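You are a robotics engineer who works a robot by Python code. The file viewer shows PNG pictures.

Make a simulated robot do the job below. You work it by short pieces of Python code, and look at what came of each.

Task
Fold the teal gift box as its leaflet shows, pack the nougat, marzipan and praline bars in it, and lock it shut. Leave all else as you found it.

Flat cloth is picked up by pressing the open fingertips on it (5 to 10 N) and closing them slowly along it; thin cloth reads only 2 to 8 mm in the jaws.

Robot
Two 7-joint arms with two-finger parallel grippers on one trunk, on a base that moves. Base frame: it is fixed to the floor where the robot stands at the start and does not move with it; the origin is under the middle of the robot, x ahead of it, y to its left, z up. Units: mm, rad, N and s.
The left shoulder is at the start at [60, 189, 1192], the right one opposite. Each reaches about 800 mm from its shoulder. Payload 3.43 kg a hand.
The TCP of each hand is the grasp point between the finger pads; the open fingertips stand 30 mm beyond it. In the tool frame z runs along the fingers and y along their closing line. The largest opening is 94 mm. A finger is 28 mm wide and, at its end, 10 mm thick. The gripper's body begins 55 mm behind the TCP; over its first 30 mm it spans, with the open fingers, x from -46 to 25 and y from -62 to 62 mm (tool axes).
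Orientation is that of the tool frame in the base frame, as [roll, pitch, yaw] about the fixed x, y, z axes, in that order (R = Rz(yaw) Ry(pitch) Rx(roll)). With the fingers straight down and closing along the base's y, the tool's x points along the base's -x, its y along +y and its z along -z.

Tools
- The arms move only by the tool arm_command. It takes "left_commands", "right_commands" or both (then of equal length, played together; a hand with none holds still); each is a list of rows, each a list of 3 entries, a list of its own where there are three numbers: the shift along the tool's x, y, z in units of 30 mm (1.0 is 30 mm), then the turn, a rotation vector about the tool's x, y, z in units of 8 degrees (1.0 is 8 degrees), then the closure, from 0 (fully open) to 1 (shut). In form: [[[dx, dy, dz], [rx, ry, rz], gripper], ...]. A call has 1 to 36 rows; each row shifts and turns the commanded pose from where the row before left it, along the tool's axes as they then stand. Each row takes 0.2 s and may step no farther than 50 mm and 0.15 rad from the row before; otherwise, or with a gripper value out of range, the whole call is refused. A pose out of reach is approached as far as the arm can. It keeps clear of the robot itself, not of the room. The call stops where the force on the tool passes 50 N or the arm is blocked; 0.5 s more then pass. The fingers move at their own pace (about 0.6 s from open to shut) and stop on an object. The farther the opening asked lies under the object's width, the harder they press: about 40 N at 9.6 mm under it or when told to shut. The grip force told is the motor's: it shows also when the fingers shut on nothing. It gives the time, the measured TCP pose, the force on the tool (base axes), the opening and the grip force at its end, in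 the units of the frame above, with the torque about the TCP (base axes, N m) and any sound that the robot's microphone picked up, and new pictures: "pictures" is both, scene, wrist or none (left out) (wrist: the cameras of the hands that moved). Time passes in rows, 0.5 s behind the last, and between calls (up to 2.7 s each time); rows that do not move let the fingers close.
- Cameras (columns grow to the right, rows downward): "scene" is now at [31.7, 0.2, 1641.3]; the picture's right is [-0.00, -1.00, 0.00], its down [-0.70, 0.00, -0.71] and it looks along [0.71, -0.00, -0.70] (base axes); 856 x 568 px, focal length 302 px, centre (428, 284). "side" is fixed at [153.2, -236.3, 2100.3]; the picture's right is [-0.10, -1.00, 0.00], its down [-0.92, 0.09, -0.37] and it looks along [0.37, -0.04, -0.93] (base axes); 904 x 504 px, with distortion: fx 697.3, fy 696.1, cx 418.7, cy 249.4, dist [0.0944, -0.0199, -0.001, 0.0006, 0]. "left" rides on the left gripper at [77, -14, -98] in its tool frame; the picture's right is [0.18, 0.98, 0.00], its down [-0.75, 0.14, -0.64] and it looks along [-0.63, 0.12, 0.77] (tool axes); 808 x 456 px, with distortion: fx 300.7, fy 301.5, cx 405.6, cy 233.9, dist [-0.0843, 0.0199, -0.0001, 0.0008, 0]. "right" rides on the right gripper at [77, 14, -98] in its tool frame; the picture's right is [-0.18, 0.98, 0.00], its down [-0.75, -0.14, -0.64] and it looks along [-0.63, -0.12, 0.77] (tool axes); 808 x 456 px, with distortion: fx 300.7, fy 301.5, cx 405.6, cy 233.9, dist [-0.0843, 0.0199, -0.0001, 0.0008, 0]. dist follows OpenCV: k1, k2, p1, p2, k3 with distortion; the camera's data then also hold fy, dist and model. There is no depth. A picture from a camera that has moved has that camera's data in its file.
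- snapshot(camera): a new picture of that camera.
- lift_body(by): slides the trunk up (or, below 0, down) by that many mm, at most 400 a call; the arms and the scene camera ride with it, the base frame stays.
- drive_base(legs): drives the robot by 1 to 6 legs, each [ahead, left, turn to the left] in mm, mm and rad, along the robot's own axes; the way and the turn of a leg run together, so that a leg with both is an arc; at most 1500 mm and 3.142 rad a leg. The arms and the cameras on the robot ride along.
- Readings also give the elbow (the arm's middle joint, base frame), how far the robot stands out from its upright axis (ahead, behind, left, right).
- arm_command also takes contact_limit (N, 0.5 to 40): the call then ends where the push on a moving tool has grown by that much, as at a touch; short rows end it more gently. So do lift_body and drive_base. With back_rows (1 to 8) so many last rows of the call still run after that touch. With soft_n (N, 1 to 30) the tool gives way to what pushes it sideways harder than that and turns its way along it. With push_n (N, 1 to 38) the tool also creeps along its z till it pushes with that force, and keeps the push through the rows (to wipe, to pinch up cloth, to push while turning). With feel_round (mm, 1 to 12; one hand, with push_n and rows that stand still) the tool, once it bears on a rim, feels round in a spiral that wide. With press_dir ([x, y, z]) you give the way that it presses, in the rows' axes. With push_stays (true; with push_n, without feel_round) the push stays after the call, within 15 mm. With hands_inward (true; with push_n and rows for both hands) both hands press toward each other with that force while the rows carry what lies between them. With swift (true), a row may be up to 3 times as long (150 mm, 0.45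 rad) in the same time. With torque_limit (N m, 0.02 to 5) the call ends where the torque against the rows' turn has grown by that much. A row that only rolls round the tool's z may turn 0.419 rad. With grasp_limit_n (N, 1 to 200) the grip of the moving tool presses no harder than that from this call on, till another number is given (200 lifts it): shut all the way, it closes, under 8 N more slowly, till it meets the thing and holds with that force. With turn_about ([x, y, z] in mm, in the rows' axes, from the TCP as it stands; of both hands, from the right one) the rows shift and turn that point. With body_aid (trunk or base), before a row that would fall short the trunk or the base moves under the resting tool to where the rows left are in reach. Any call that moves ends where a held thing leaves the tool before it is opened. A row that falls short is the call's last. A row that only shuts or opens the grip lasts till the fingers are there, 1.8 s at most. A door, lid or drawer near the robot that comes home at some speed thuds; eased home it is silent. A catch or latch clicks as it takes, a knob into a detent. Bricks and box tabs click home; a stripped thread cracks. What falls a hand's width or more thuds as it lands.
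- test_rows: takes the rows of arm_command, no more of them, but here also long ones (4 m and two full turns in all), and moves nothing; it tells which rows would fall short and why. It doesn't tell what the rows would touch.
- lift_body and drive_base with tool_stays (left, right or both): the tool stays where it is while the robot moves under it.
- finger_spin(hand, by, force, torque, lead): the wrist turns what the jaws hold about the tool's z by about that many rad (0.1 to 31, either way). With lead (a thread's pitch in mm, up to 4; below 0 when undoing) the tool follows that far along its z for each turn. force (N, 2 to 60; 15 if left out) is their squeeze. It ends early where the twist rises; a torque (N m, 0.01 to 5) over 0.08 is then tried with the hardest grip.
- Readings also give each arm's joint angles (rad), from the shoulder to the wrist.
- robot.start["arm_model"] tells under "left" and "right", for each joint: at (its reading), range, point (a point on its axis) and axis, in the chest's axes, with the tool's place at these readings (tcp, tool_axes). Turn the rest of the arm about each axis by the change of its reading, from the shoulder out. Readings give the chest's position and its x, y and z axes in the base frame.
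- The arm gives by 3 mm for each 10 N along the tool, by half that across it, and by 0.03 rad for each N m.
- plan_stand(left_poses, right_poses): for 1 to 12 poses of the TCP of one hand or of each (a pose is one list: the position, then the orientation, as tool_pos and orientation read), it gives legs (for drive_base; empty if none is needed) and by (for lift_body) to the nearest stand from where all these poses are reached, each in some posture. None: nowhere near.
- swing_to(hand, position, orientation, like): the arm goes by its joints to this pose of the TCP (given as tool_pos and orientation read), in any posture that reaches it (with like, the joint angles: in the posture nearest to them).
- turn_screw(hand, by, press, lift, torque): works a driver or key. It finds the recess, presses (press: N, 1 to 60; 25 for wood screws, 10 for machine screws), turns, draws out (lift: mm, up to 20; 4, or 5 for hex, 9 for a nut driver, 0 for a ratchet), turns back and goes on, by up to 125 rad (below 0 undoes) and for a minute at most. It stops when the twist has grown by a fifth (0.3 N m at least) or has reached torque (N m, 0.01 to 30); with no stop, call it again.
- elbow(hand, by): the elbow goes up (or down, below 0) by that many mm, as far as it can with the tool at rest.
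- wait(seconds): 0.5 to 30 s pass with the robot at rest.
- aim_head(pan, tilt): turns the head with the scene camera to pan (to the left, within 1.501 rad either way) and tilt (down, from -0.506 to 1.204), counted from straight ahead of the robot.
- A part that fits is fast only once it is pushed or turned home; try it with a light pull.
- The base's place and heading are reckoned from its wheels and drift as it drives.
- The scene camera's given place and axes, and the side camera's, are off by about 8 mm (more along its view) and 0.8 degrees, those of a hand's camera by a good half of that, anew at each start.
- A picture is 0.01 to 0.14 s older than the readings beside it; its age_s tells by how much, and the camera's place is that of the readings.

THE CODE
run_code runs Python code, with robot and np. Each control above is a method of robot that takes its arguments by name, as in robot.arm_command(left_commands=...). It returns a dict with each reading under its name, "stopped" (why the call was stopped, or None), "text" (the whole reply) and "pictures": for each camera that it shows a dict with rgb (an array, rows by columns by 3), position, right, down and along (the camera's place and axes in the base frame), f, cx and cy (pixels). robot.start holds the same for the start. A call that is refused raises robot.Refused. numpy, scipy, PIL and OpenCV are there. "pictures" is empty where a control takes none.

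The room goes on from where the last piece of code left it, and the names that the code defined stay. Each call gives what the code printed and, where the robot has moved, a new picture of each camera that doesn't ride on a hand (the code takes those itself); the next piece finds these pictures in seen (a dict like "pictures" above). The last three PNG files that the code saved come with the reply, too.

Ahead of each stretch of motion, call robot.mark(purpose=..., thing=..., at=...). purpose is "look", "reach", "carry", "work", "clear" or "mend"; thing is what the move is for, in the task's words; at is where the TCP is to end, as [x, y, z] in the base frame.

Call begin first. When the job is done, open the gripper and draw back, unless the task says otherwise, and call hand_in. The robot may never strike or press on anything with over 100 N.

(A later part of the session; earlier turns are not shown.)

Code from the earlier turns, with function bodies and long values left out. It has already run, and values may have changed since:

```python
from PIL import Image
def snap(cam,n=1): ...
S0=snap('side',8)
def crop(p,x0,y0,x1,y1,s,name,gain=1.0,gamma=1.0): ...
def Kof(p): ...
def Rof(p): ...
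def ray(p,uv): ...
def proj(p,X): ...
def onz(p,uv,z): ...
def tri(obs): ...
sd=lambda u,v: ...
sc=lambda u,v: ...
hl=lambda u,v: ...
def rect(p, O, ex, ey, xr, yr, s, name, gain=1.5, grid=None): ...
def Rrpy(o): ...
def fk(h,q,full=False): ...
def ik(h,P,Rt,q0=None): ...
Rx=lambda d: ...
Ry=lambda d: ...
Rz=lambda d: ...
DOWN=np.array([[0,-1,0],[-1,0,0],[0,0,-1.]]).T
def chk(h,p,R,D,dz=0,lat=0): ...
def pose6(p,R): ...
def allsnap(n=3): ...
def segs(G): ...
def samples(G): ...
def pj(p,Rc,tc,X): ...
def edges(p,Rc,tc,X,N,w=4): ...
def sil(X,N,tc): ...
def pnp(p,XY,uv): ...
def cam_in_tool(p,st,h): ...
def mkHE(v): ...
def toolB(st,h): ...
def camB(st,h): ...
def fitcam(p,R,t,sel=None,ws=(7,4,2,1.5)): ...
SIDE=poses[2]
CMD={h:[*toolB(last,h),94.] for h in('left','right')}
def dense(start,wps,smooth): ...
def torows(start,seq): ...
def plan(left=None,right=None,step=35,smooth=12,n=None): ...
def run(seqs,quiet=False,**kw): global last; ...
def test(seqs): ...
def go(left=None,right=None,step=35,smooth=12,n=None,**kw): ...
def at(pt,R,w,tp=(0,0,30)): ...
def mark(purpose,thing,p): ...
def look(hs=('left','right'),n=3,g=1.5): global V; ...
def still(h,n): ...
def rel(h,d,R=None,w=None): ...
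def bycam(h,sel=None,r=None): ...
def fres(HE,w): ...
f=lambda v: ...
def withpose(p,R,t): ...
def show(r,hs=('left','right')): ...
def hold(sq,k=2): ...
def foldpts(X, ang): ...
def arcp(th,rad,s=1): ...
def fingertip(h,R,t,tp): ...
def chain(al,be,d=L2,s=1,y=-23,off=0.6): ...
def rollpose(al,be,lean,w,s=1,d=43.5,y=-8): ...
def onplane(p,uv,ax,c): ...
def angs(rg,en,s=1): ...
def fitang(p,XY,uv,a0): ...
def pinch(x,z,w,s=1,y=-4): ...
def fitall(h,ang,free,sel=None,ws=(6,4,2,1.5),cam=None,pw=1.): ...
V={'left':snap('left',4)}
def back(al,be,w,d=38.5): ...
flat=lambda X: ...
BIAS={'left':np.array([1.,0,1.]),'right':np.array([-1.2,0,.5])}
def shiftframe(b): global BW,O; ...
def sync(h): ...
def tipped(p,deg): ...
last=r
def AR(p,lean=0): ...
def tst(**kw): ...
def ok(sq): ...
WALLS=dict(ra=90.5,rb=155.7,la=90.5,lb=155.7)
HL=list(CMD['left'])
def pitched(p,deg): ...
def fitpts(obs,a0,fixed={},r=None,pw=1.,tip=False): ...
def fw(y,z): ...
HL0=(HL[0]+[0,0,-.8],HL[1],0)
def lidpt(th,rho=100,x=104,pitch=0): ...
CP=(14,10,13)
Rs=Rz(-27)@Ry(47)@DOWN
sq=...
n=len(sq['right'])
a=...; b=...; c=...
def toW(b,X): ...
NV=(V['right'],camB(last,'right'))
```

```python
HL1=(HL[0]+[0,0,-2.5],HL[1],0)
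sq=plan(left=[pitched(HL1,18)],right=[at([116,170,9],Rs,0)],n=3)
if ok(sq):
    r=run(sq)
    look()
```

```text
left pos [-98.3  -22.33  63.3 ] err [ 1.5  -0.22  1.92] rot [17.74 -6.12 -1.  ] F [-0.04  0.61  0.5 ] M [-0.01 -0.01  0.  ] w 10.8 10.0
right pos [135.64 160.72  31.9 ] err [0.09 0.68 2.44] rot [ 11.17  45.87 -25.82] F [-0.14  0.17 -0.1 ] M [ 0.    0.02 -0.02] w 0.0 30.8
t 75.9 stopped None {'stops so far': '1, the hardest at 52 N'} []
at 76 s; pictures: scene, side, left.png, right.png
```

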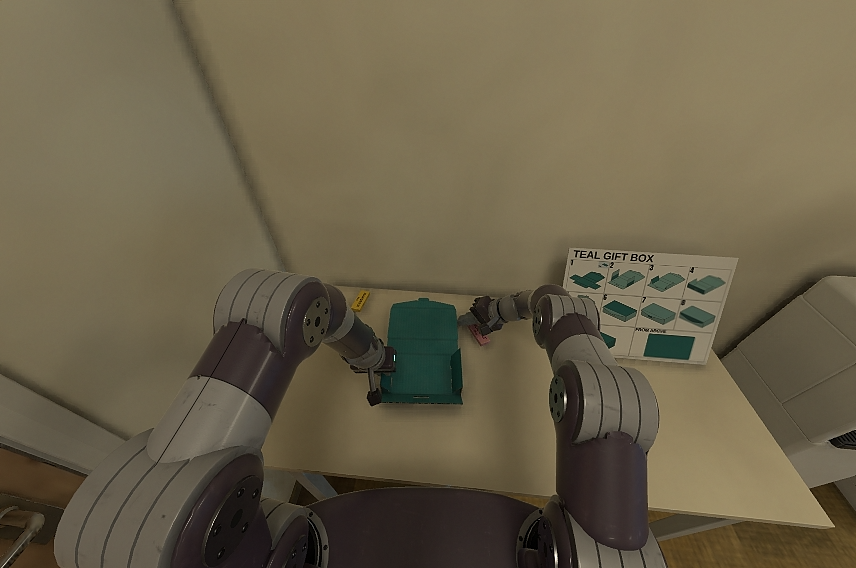

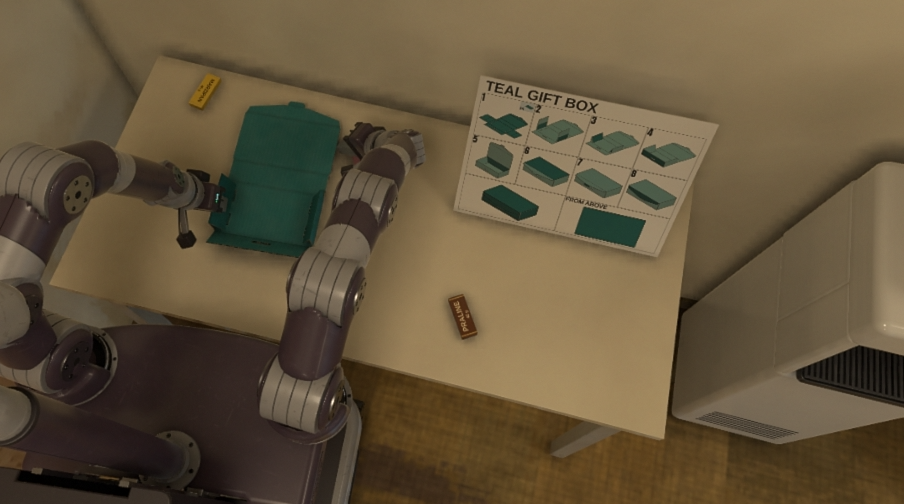

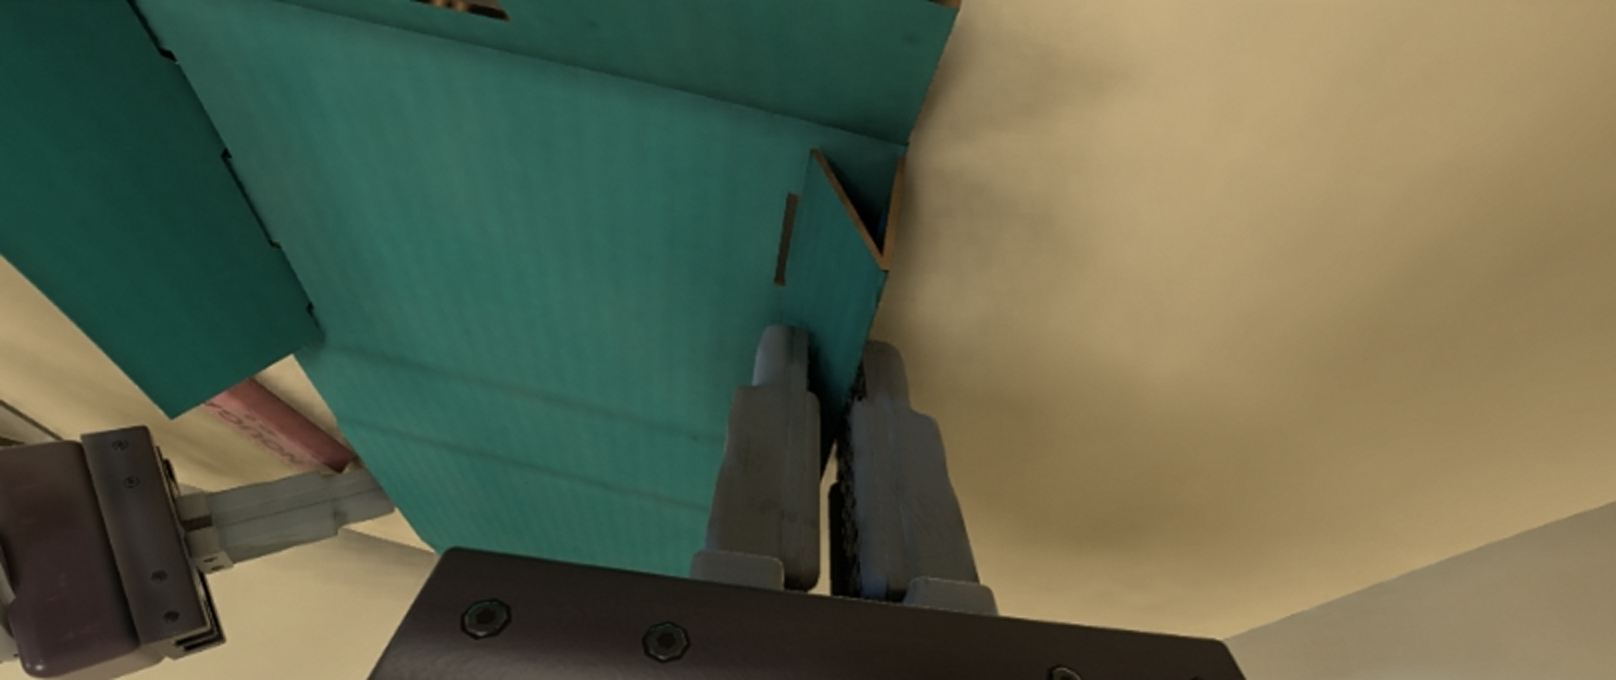

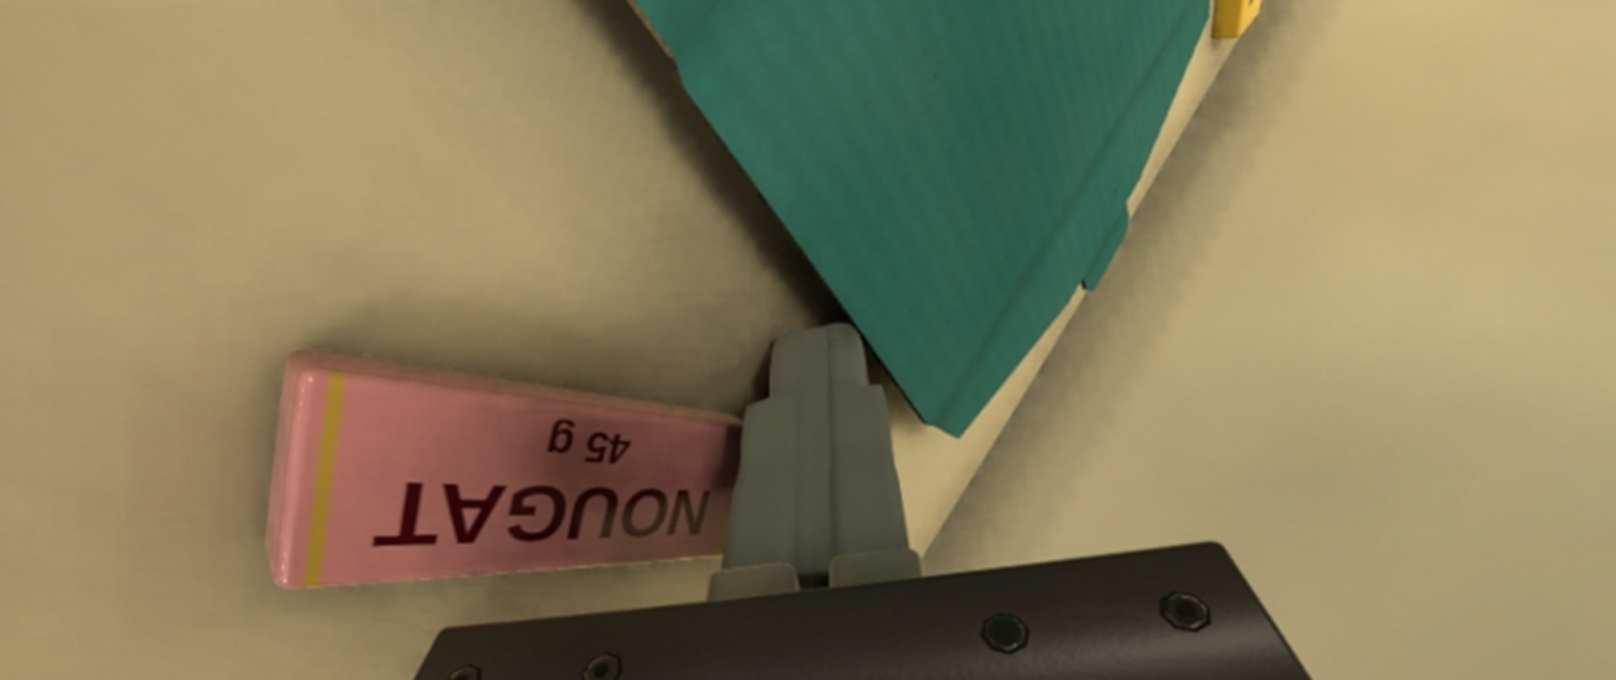

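```python
b,a,c=fitpts({'left':[((-102,-54.1),(904,157)),((-149.5,-54.1),(886,268)),((-199.4,-51.1),(816,151)),((149.5,54.1),(173,419)),((104,107),(337,421)),((-102,-103),(955,6))],
 'right':[((104,107),(683,86)),((104,219),(925,423)),((97.5,234.5),(959,437)),((18,251.5),(1082,283)),((-18,251.5),(1126,201))]},dict(b=-3,l=-2,f=45),WALLS,tip=True)
print(toW(b,foldpts([(104,156,0),(104,185,0),(102,56,0),(102,-56,0),(-102,-56,0),(-102,56,0)],a)))
print(toW(b,[fingertip('right',*c['right'],p) for p in[(14,10,30),(-14,10,30),(0,-10,30)]]))
print([fingertip('left',*c['left'],p) for p in[(14,0,30),(-14,0,30)]])
```

```text
blank x,y,yaw,z,pitch,roll [-0.73 -6.41 -1.11  6.94  7.24  1.91] {'b': -2.5, 'l': -2.1, 'f': 45.2} res [ 0.5  0.3 -1.  -0.7 -2.4 -0.2  0.2 -0.2  0.3  0.4  2.   0.5 -0.3  0.2  1.6  1.9 -1.5 -1.4  0.1 -2.6  0.1  1.7]
left tcp in blank [-100.86  -10.7    54.09]
right tcp in blank [134.75 171.47   7.15]
[[ 105.99  147.28   16.92]
 [ 106.47  176.24   18.23]
 [ 102.27   47.59   10.62]
 [ 100.13  -63.49   -3.5 ]
 [-103.74  -60.41    3.26]
 [-101.59   50.67   17.38]]
[[105.53 161.39  17.86]
 [118.33 186.3   17.89]
 [124.14 167.59   3.32]]
[array([-96.55, -18.95,  22.31]), array([-97.18,   8.57,  27.42])]
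at 76 s; pictures: none, as the robot has not moved
```

```python
sq={'right':[at([117,170,5.6],Rs,0),at([108,170,5.6],Rs,0),at([100,169,8],Rs,0),at([98,165,20],Rs,0)]}
mark('work','lid of the teal gift box',sq['right'][-1][0])
r=run(sq)
look()
```

```text
left pos [-98.86 -23.81  63.8 ] err [ 0.94 -1.7   2.42] rot [17.66 -5.93 -0.46] F [-4.58 -3.59  0.7 ] M [-0.18  0.03  0.24] w 11.0 10.1
right pos [117.52 156.1   40.1 ] err [-0.03  1.06 -0.36] rot [ 11.29  45.79 -25.83] F [3.89 2.18 0.3 ] M [ 0.04 -0.01 -0.06] w 0.0 30.5
t 77.2 stopped None {'stops so far': '1, the hardest at 52 N'} []
at 77 s; pictures: scene, side, left.png, right.png
```

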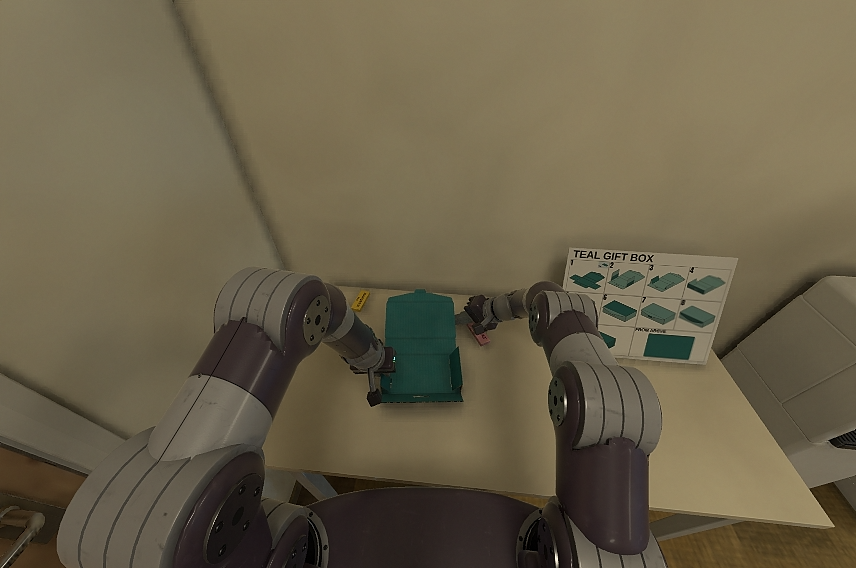

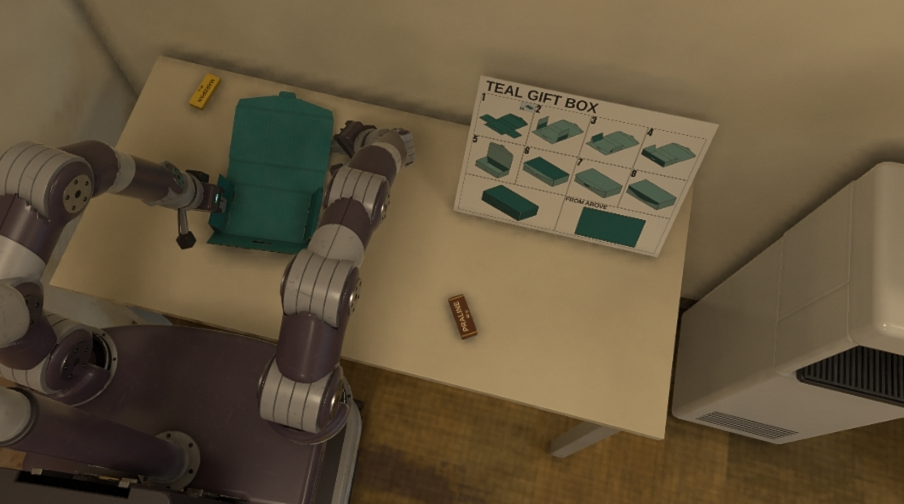

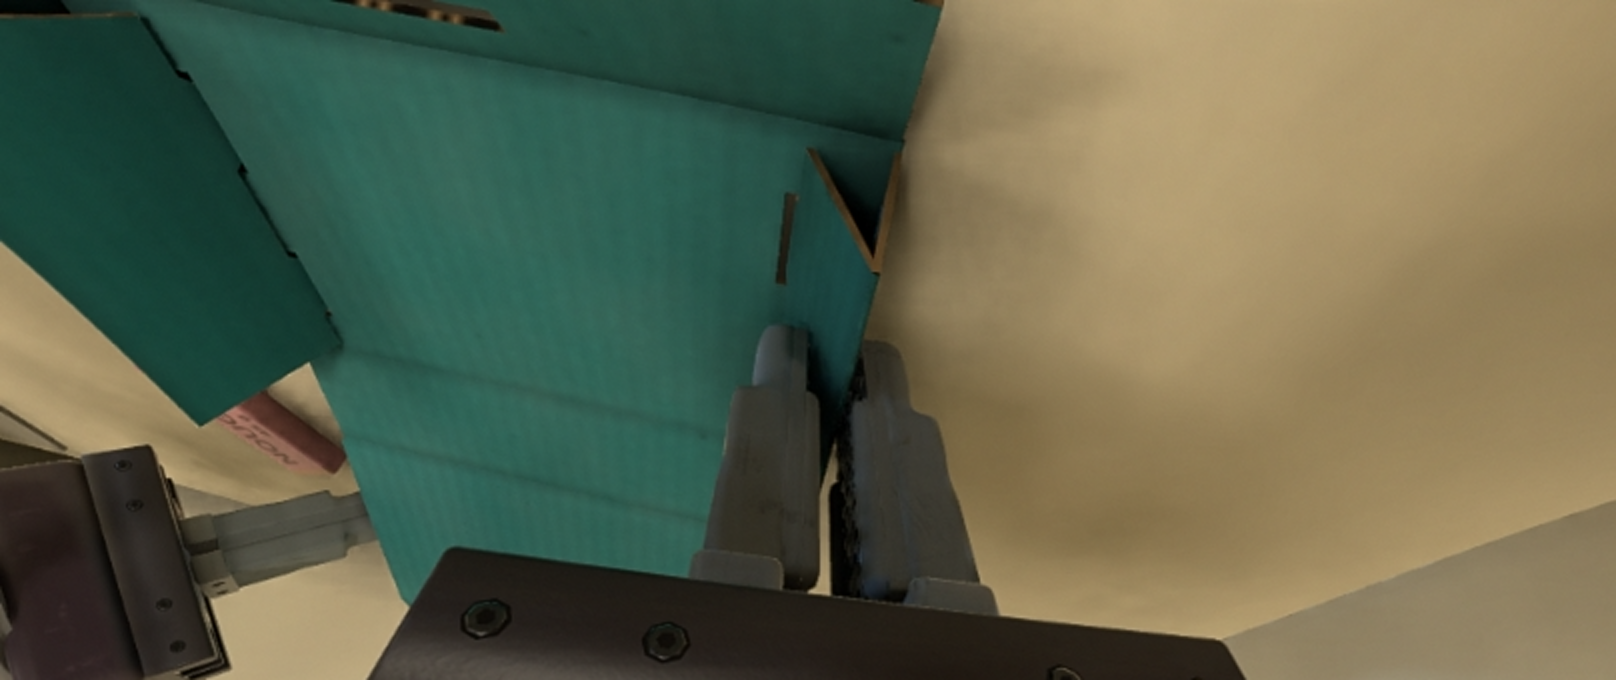

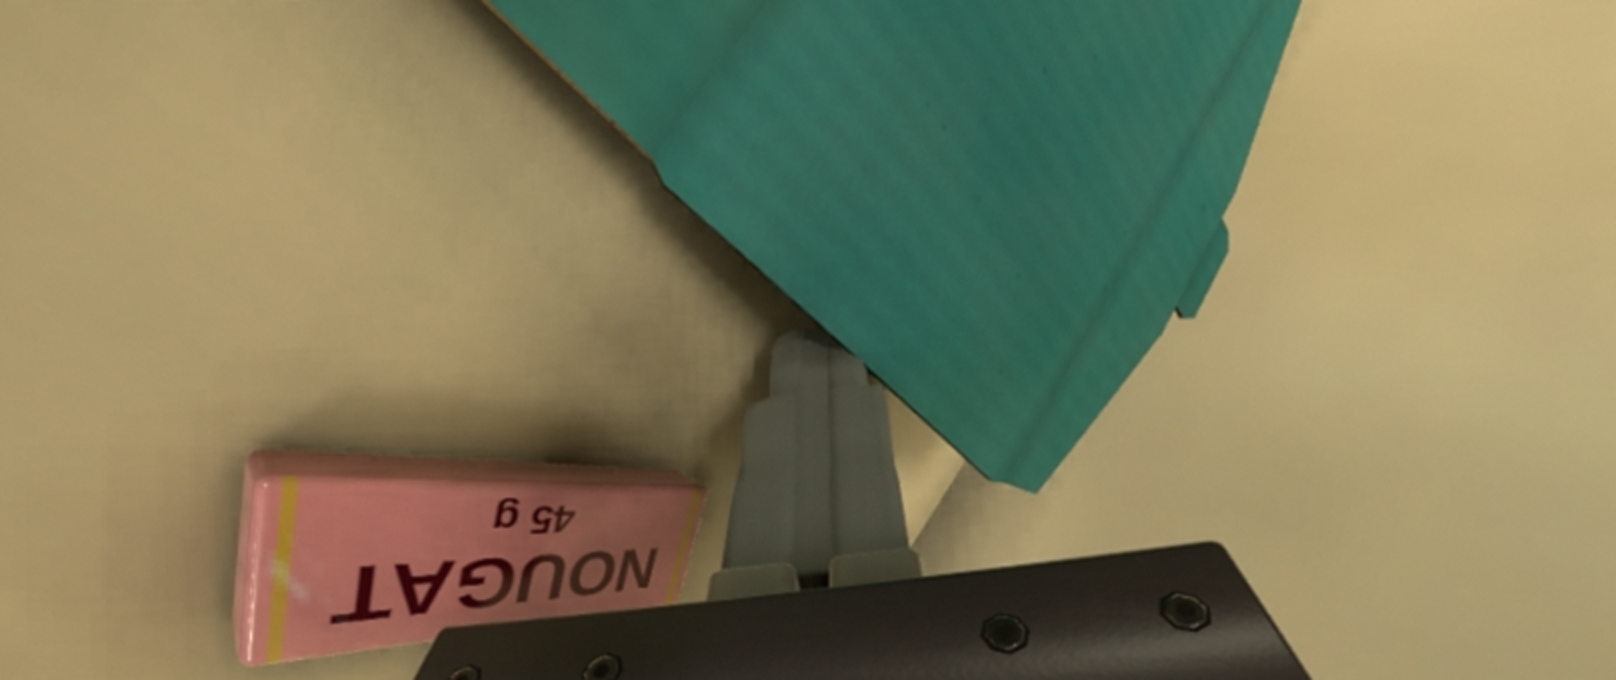

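```python
b,a,c=fitpts({'left':[((-102,-54.1),(899,153)),((-149.5,-54.1),(877,271)),((-199.4,-51.1),(811,150)),((149.5,54.1),(201,426)),((104,107),(343,435)),((-102,-103),(942,5)),((199.4,-51.1),(141,16))],
 'right':[((104,107),(663,182)),((104,219),(990,480)),((97.5,234.5),(1037,492)),((18,251.5),(1177,308)),((-18,251.5),(1222,217))]},dict(b=3,l=2,f=45),WALLS,tip=True)
print(toW(b,foldpts([(104,156,0),(102,56,0),(102,-56,0),(-102,-56,0),(-102,56,0)],a)))
g=fingertip('left',*c['left'],(0,0,30));print('grip in box',g,toW(b,g))
for z in(30,20,13): print(z,fingertip('right',*c['right'],(14,10,z)))
print(foldpts([(104,160,0)],a))
```

```text
blank x,y,yaw,z,pitch,roll [-3.02 -4.6   1.38  4.81  4.96  1.98] {'b': 7.2, 'l': 6.9, 'f': 44.4} res [ 0.8  0.2 -0.6 -0.1 -2.3 -0.3  0.1  0.2  0.8  0.7  1.1  0.3  0.3 -0.6 -0.6  0.   2.6  1.3 -1.6 -1.5 -0.5 -1.1  0.1  1.4]
left tcp in blank [-100.76  -12.     55.47]
right tcp in blank [125.97 160.3   25.59]
[[  97.87  150.22   33.07]
 [  97.54   53.93    6.14]
 [ 100.23  -57.62   -3.54]
 [-103.58  -63.14    3.48]
 [-106.26   48.41   13.16]]
grip in box [-96.62  -5.52  26.48] [[-98.44 -14.98  34.02]]
30 [ 94.63 160.77  10.98]
20 [100.72 157.85  18.35]
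13 [104.99 155.8   23.51]
[[104.   158.1   19.56]]
at 77 s; pictures: none, as the robot has not moved
```

```python
Rl2=Rx(13)@HL[1]
CP=(14,10,15.5)
sqr=[at(lidpt(th,102,102)+[0,-6,0],Rs,0,CP) for th in(22,27,36,48,60,72,82,89,92)]
lt=at([-99.5,-11,23.4],Rl2,0)
sql=plan(left=[lt],n=2)['left'];sql+=[sql[-1]]*(len(sqr)-2)
sq={'left':sql,'right':sqr}
if ok(sq):
    mark('work','back wall of the teal gift box',sqr[-1][0])
    r=run(hold(sq))
    look()
```

```text
left pos [-101.09  -15.91   56.8 ] err [1.54 1.8  4.33] rot [12.76 -6.03 -0.72] F [-0.06 -1.25  4.5 ] M [-0.05  0.03  0.  ] w 10.4 11.2
right pos [123.87  52.25 106.9 ] err [-0.67  1.58  1.7 ] rot [ 11.17  45.93 -25.63] F [-0.02  0.55 -0.4 ] M [0. 0. 0.] w 0.0 30.8
t 79.5 stopped None {'stops so far': '1, the hardest at 52 N'} []
at 80 s; pictures: scene, side, left.png, right.png
```

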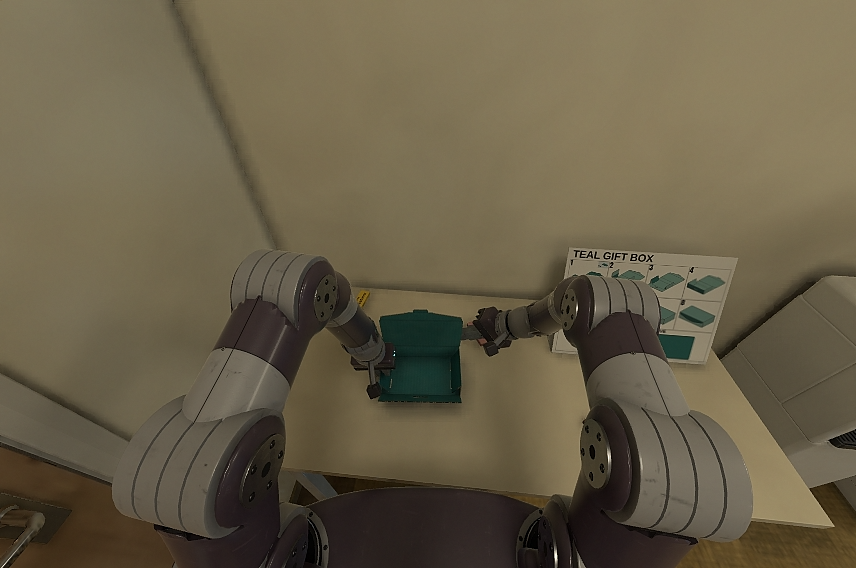

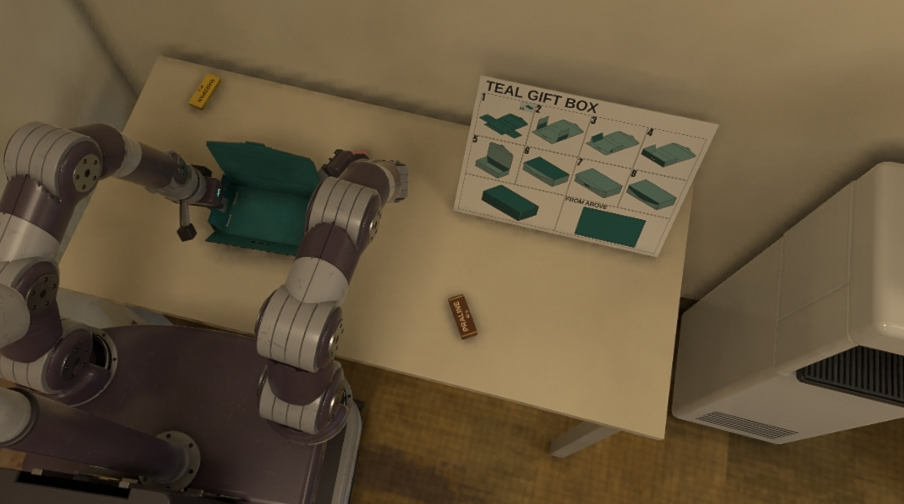

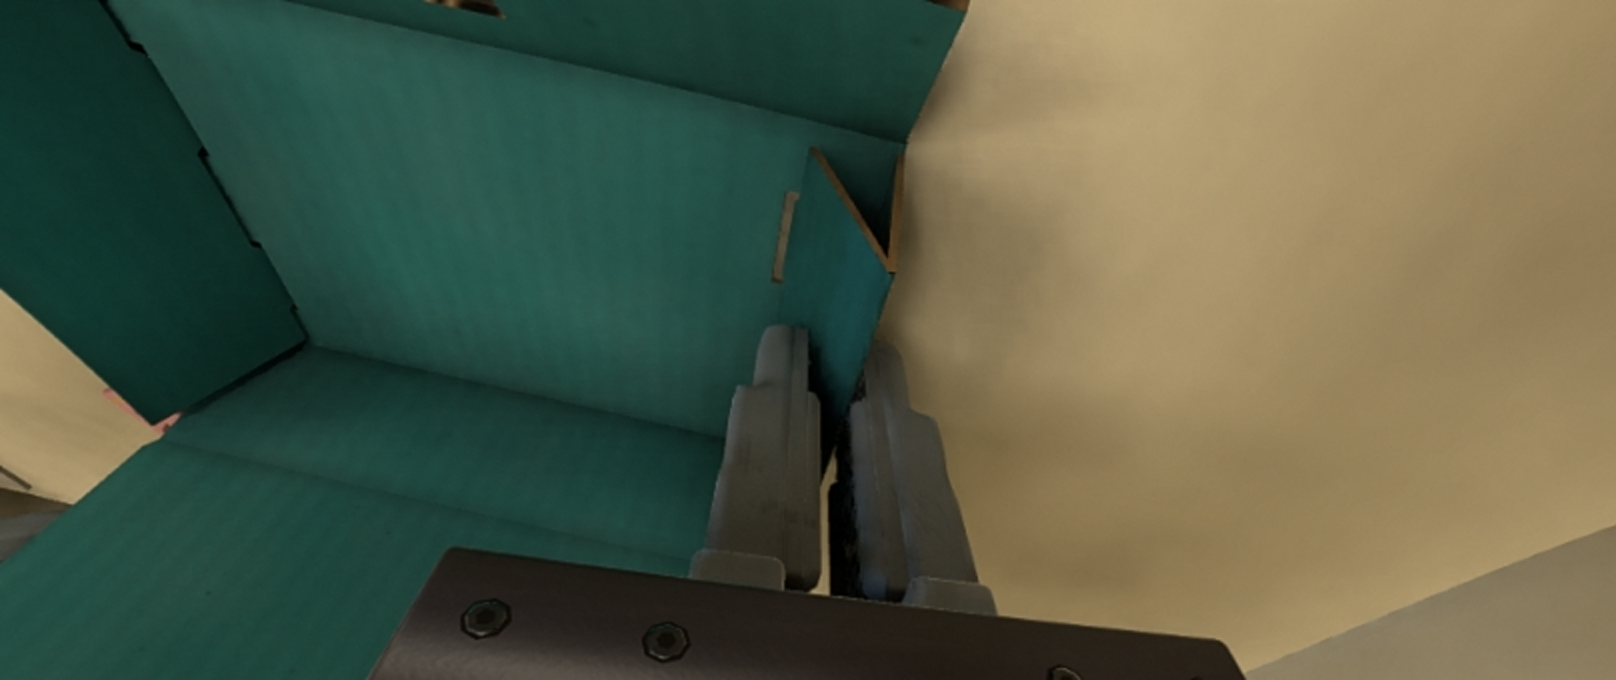

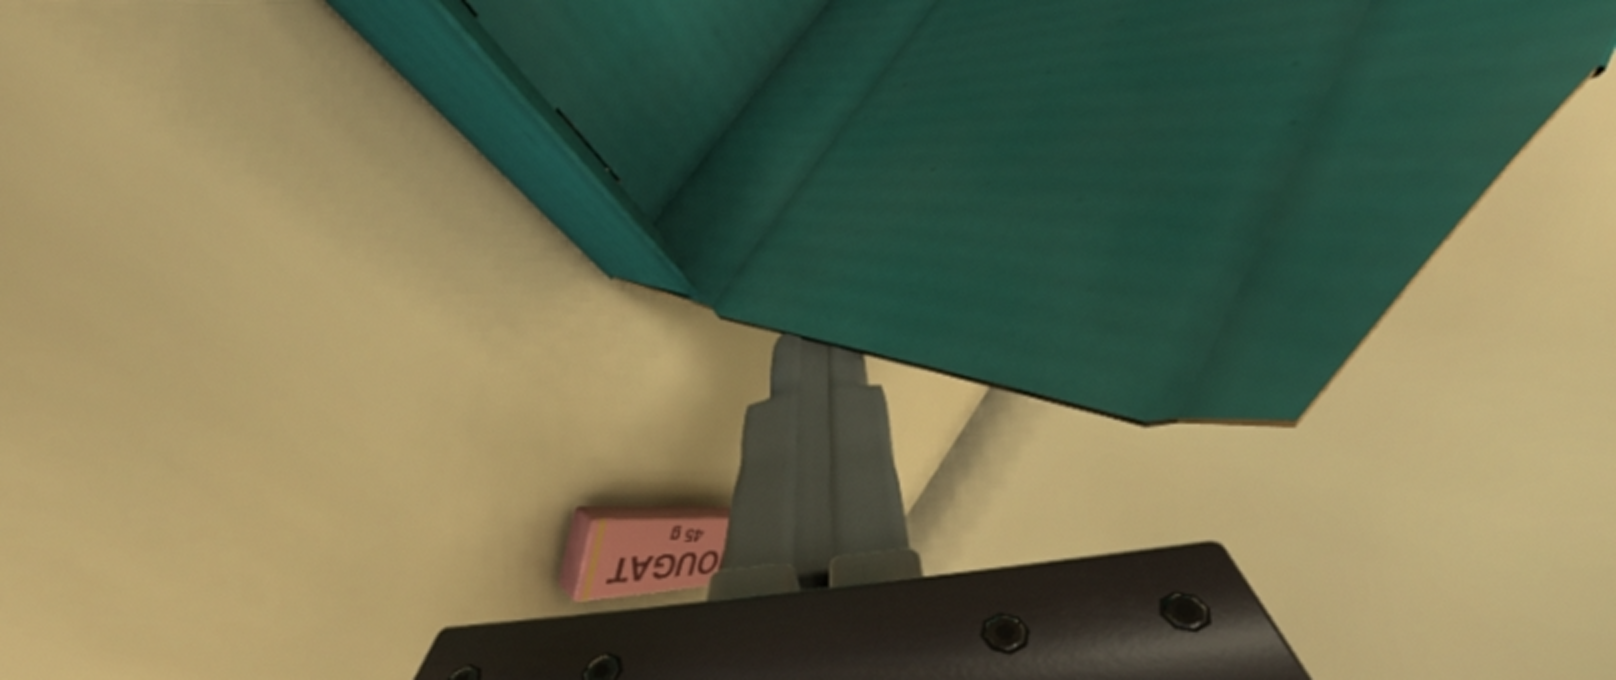

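```python
b,a,c=fitpts({'left':[((-102,-54.1),(904,155)),((-149.5,-54.1),(893,269)),((-199.4,-51.1),(814,149)),((149.5,54.1),(152,426)),((104,107),(146,445)),((-102,-103),(965,8))],
 'right':[((104,107),(720,315)),((104,219),(1146,425)),((97.5,234.5),(1297,424)),((18,251.5),(1594,76)),((102,54.1),(611,277))]},dict(b=83,l=15,f=45),WALLS,tip=True)
SP=withpose(S0,SIDE[0],SIDE[1]-[-11.9,83.4,0])
def barpose(p,c0,z,col,name=None,half=70):
    s=3;im=rect(p,np.array([c0[0],c0[1],z]),np.array([1.,0,0]),np.array([0,1.,0]),(-half,half),(-half,half),s,None,1.3,10);return im
ims=[]
for n,uv in dict(marz=(205,90),noug=(362.5,167),pral=(462.5,316)).items():
    c0=np.round(onz(SP,uv,17));print(n,c0);ims.append(barpose(SP,c0,17,0))
Image.fromarray(np.hstack(ims)).save('bars.png')
for n,uv in dict(FL=(50,284),BL=(161,56),FR=(664,436),leafBL=(453,210.5),leafBR=(657,257),back=(470,126)).items(): print(n,onz(SP,uv,0))
nv=withpose(NV[0],NV[1][0],NV[1][1]-BIAS['right'])
c0=np.round(onz(SP,(362.5,167),17))
Image.fromarray(np.hstack([barpose(nv,c0,17,0),barpose(nv,c0,0,0)])).save('bars2.png')
```

```text
blank x,y,yaw,z,pitch,roll [-2.22 -6.17 -3.83 -2.08  1.64 -1.01] {'b': 85.1, 'l': 4.4, 'f': 42.2} res [-1.9  1.1  0.4 -0.9 -2.   0.6 -0.7 -0.8  0.7 -0.8  2.6  0.6 -1.5 -0.7  6.5  3.9 -4.5  2.2 -2.2 -4.7  2.1 -2.2]
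left tcp in blank [-99.24 -13.6   59.97]
right tcp in blank [125.62  68.11 104.15]
marz [-200.  260.   17.]
noug [173. 126.  17.]
pral [ 424. -169.   17.]
FL [-386.   -217.59    0.  ]
BL [-325.42  341.93    0.  ]
FR [ 817.3  -335.28    0.  ]
leafBL [376.34  62.04   0.  ]
leafBR [800.18  19.92   0.  ]
back [387.15 271.87   0.  ]
at 80 s; pictures: bars.png, bars2.png
```

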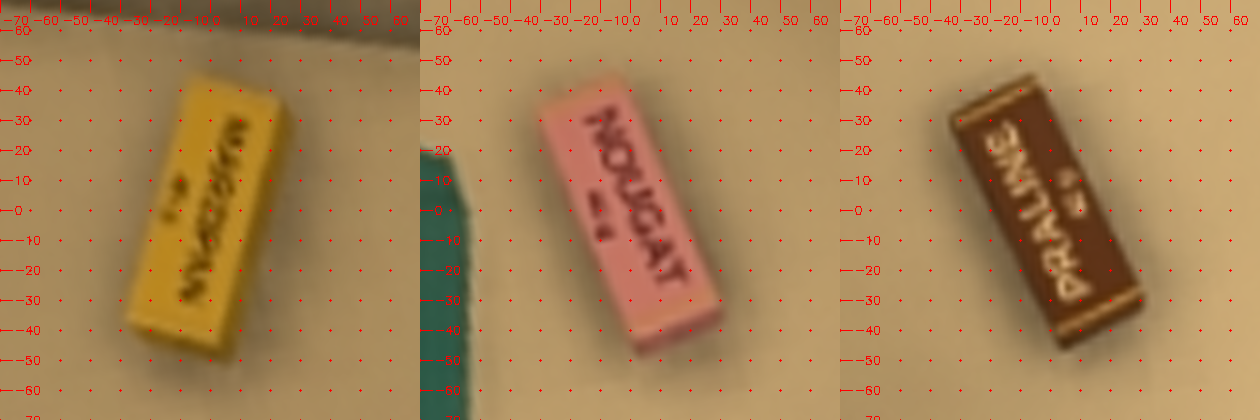

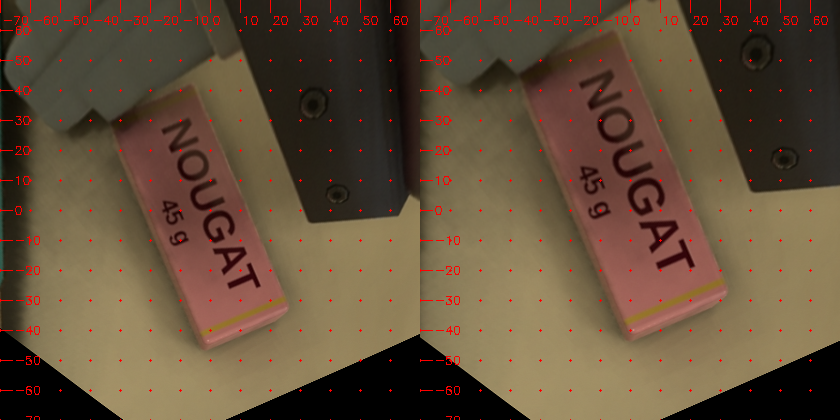

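```python
RN=Rz(22.5)@Rx(10)@DOWN;RM=Rz(-14.5)@Rx(27)@DOWN;RP=Rz(27)@DOWN
CMD['right'][0]=CMD['right'][0]+[0,1,1]
s1=[at(lidpt(th,102,102)+[0,-5,1],Rs,0,CP) for th in(86,74,60,47,37)]+[at(lidpt(31,102,110)+[0,-5,1],Rs,0,CP)]
keep=CMD['right'];CMD['right']=list(s1[-1])
s2=plan(right=[at([135,142,48],Rs,0),at([170,124,58],Rz(0)@Ry(20)@DOWN,30),at([175,119,48],RN,54)],step=33,smooth=6)['right'];CMD['right']=keep
sqr=s1+s2
CMD['left'][0]=CMD['left'][0]+[0.5,1.5,2]
sl=plan(left=[rel('left',(-2,-6,42),Rl2,40),at([-180,10,85],Rx(18)@DOWN,54),at([-205,200,70],RM,54),at([-206,243,42],RM,54)],step=36,smooth=12)['left']
sql=[tuple(CMD['left'])]*5+[rel('left',(0,0,0),None,40)]*2+sl
n=max(len(sql),len(sqr));sq={'left':sql+[sql[-1]]*(n-len(sql)),'right':sqr+[sqr[-1]]*(n-len(sqr))}
print(n,len(sql),len(sqr))
sq2={'left':sq['left']+[at([-201.5,260,8],RM,54)],'right':sq['right']+[at([172,126,5],RN,54)]}
if ok(sq2):
    mark('reach','nougat bar',sqr[-1][0])
    r=run(sq)
    look()
```

```text
19 19 18
left pos [-209.47  227.97   67.2 ] err [-0.06 -1.84 -1.53] rot [ 26.58  -3.2  -14.28] F [-0.12  0.07 -0.3 ] M [0.01 0.   0.  ] w 52.7 0.0
right pos [176.91 115.91  79.9 ] err [-0.08  1.72  2.36] rot [10.07  1.68 22.51] F [ 0.34 -0.12 -0.1 ] M [ 0.01 -0.01  0.  ] w 55.1 0.1
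t 83.9 stopped None {'stops so far': '1, the hardest at 52 N'} []
at 84 s; pictures: scene, side, left.png, right.png
```

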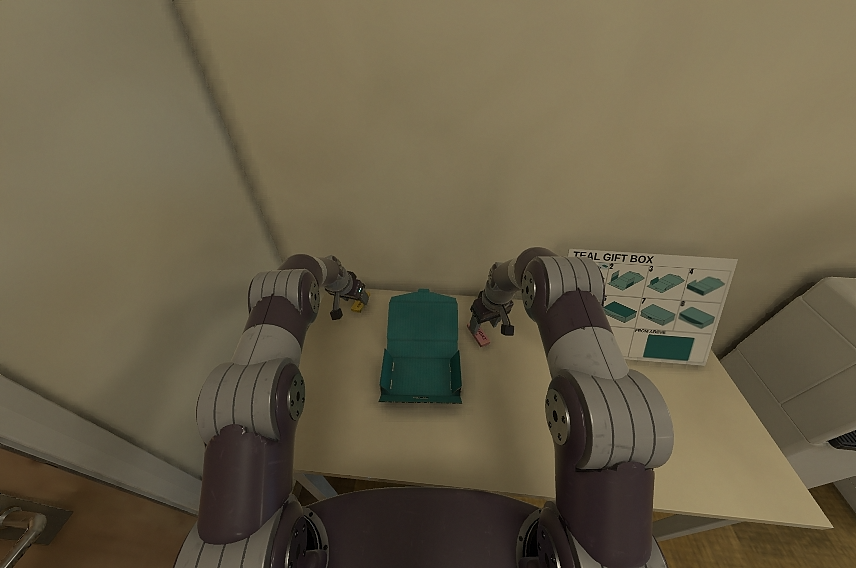

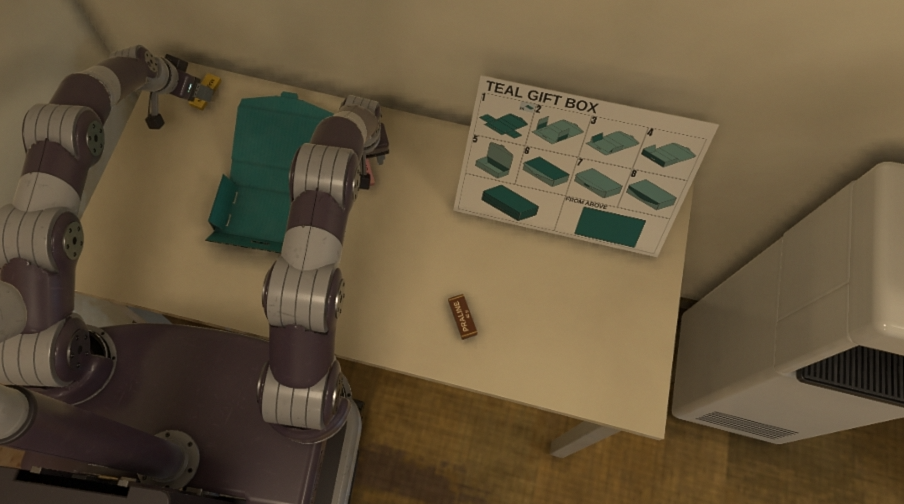

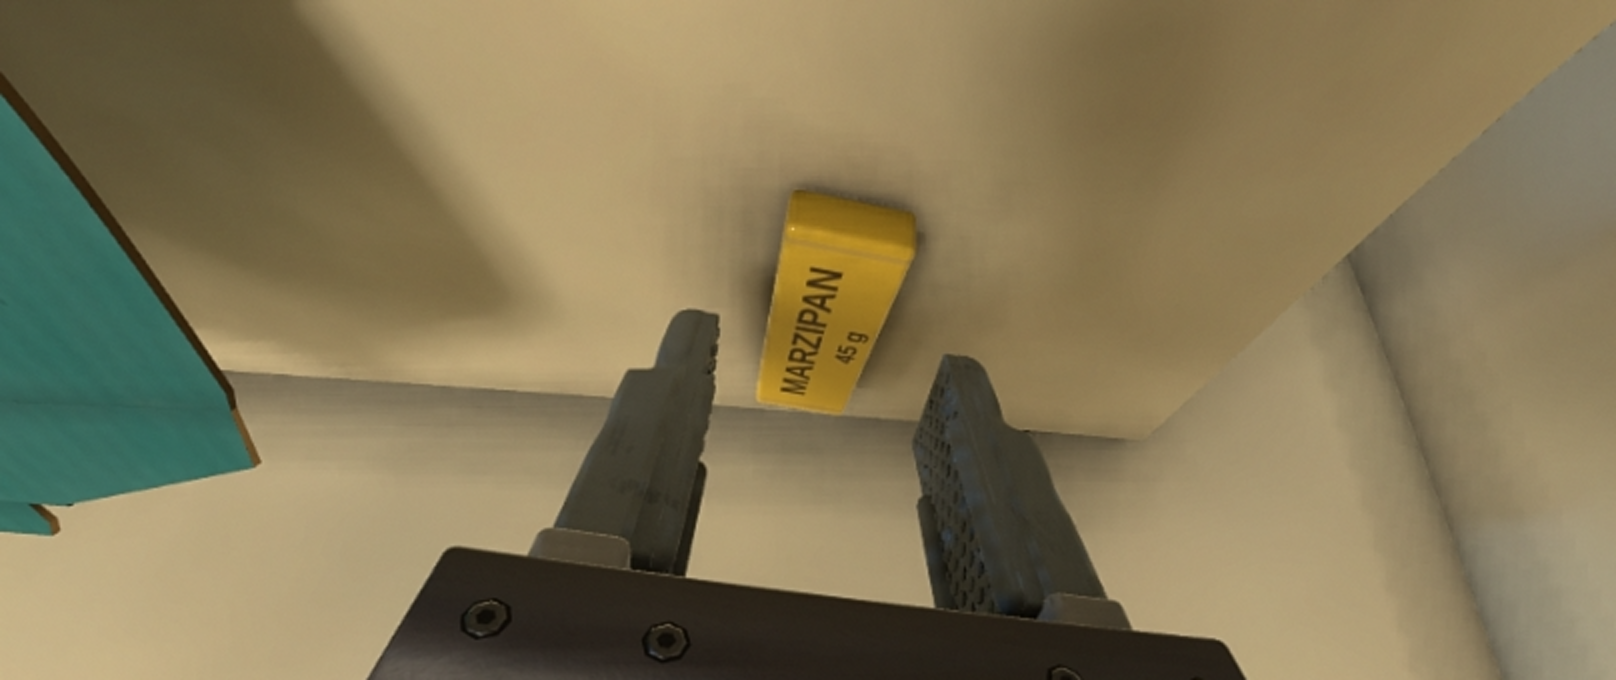

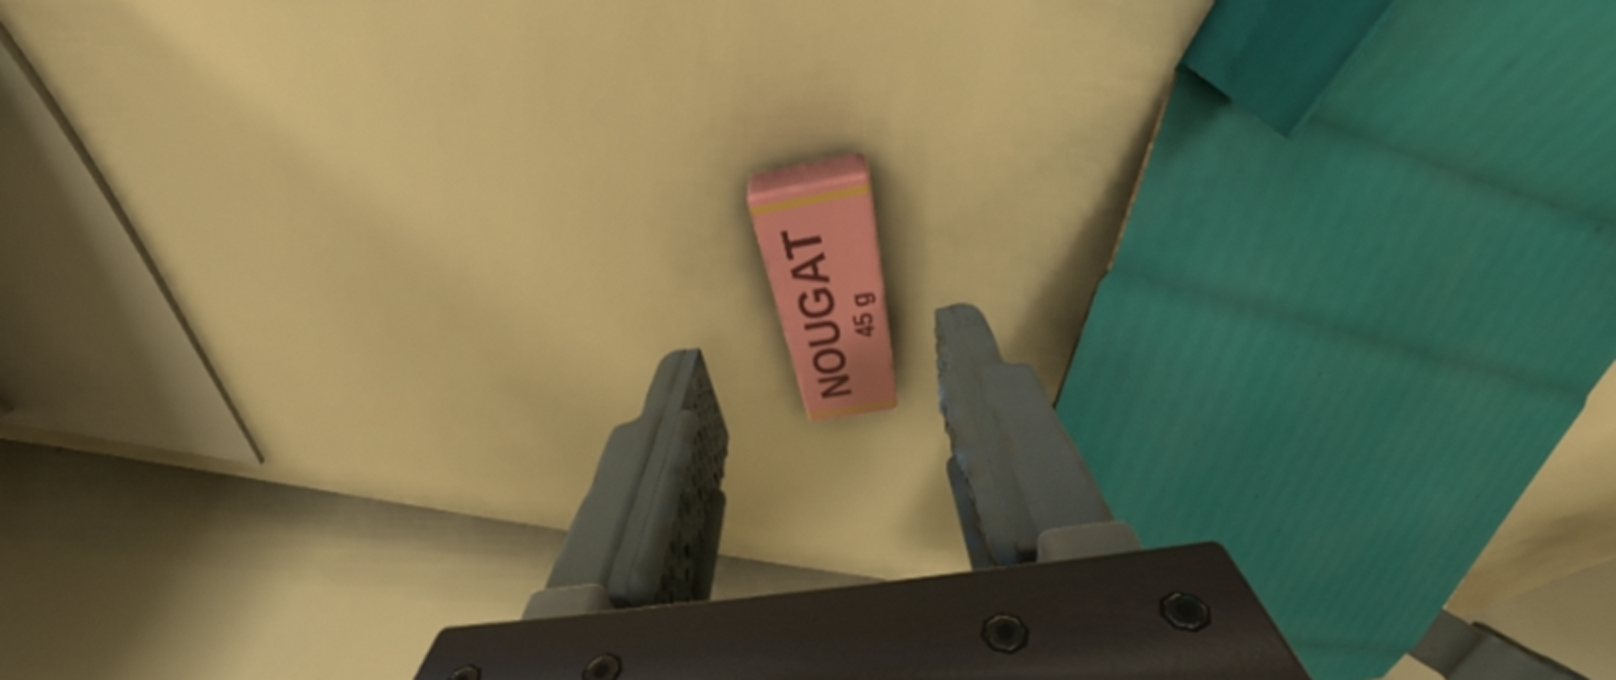

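```python
def hp(h):
    R,t=camB(last,h);return withpose(V[h],R,t-BIAS[h])
sync('left');sync('right')
Image.fromarray(np.hstack([barpose(hp('left'),(-200,260),14.5,0),barpose(hp('right'),(173,126),14.5,0),barpose(hp('left'),(-200,260),0,0)])).save('bars.png')
```

```text
at 84 s; pictures: bars.png
```

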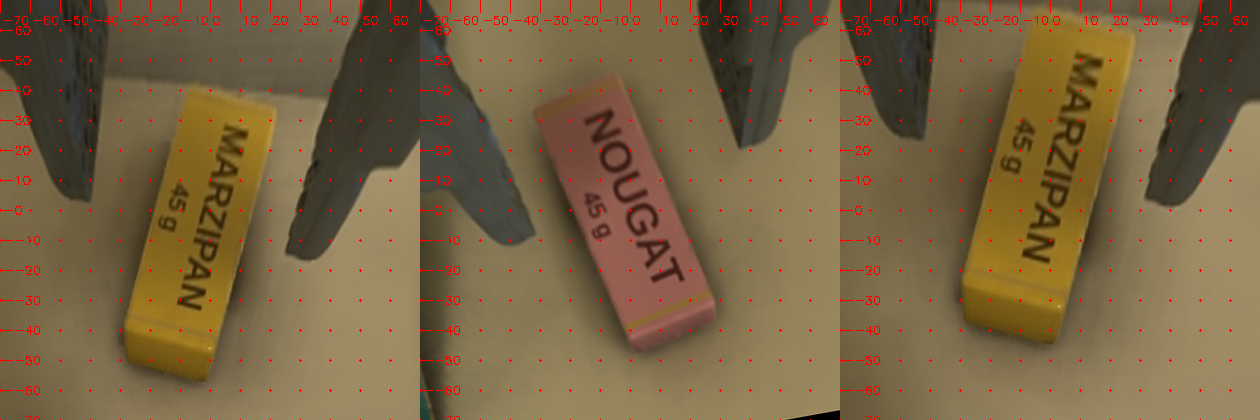

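```python
MC=np.array([-203.3,258.3,0]);NC=np.array([171.3,127,0])
for pm in(18,22,27):
    RM=Rz(-14.5)@Rx(pm)@DOWN;gm=np.array([0,4,14*np.sin(np.radians(pm))+2]);gn=np.array([0,1,4.7])
    sq=plan(left=[at(MC+Rz(-14.5)@gm,RM,50)],right=[at(NC+Rz(22.5)@gn,RN,50)],n=4)
    if ok(sq): break
print(pm)
mark('reach','nougat and marzipan bars',sq['right'][-1][0])
for h in sq: sq[h].append((*sq[h][-1][:2],50));sq[h].append((*sq[h][-1][:2],0))
r=run(sq,grasp_limit_n=14)
look()
```

```text
18
left pos [-204.49  253.99   36.8 ] err [0.13 0.79 1.94] rot [ 18.16  -2.49 -14.61] F [0.06 0.05 0.38] M [ 0.03 -0.02  0.  ] w 31.5 11.4
right pos [172.87 121.93  34.7 ] err [-0.04 -1.19  0.46] rot [ 9.52  2.07 22.11] F [ 0.09  0.21 -0.05] M [0.03 0.01 0.05] w 31.5 12.0
t 88.0 stopped None {'stops so far': '1, the hardest at 52 N'} []
at 88 s; pictures: scene, side, left.png, right.png
```

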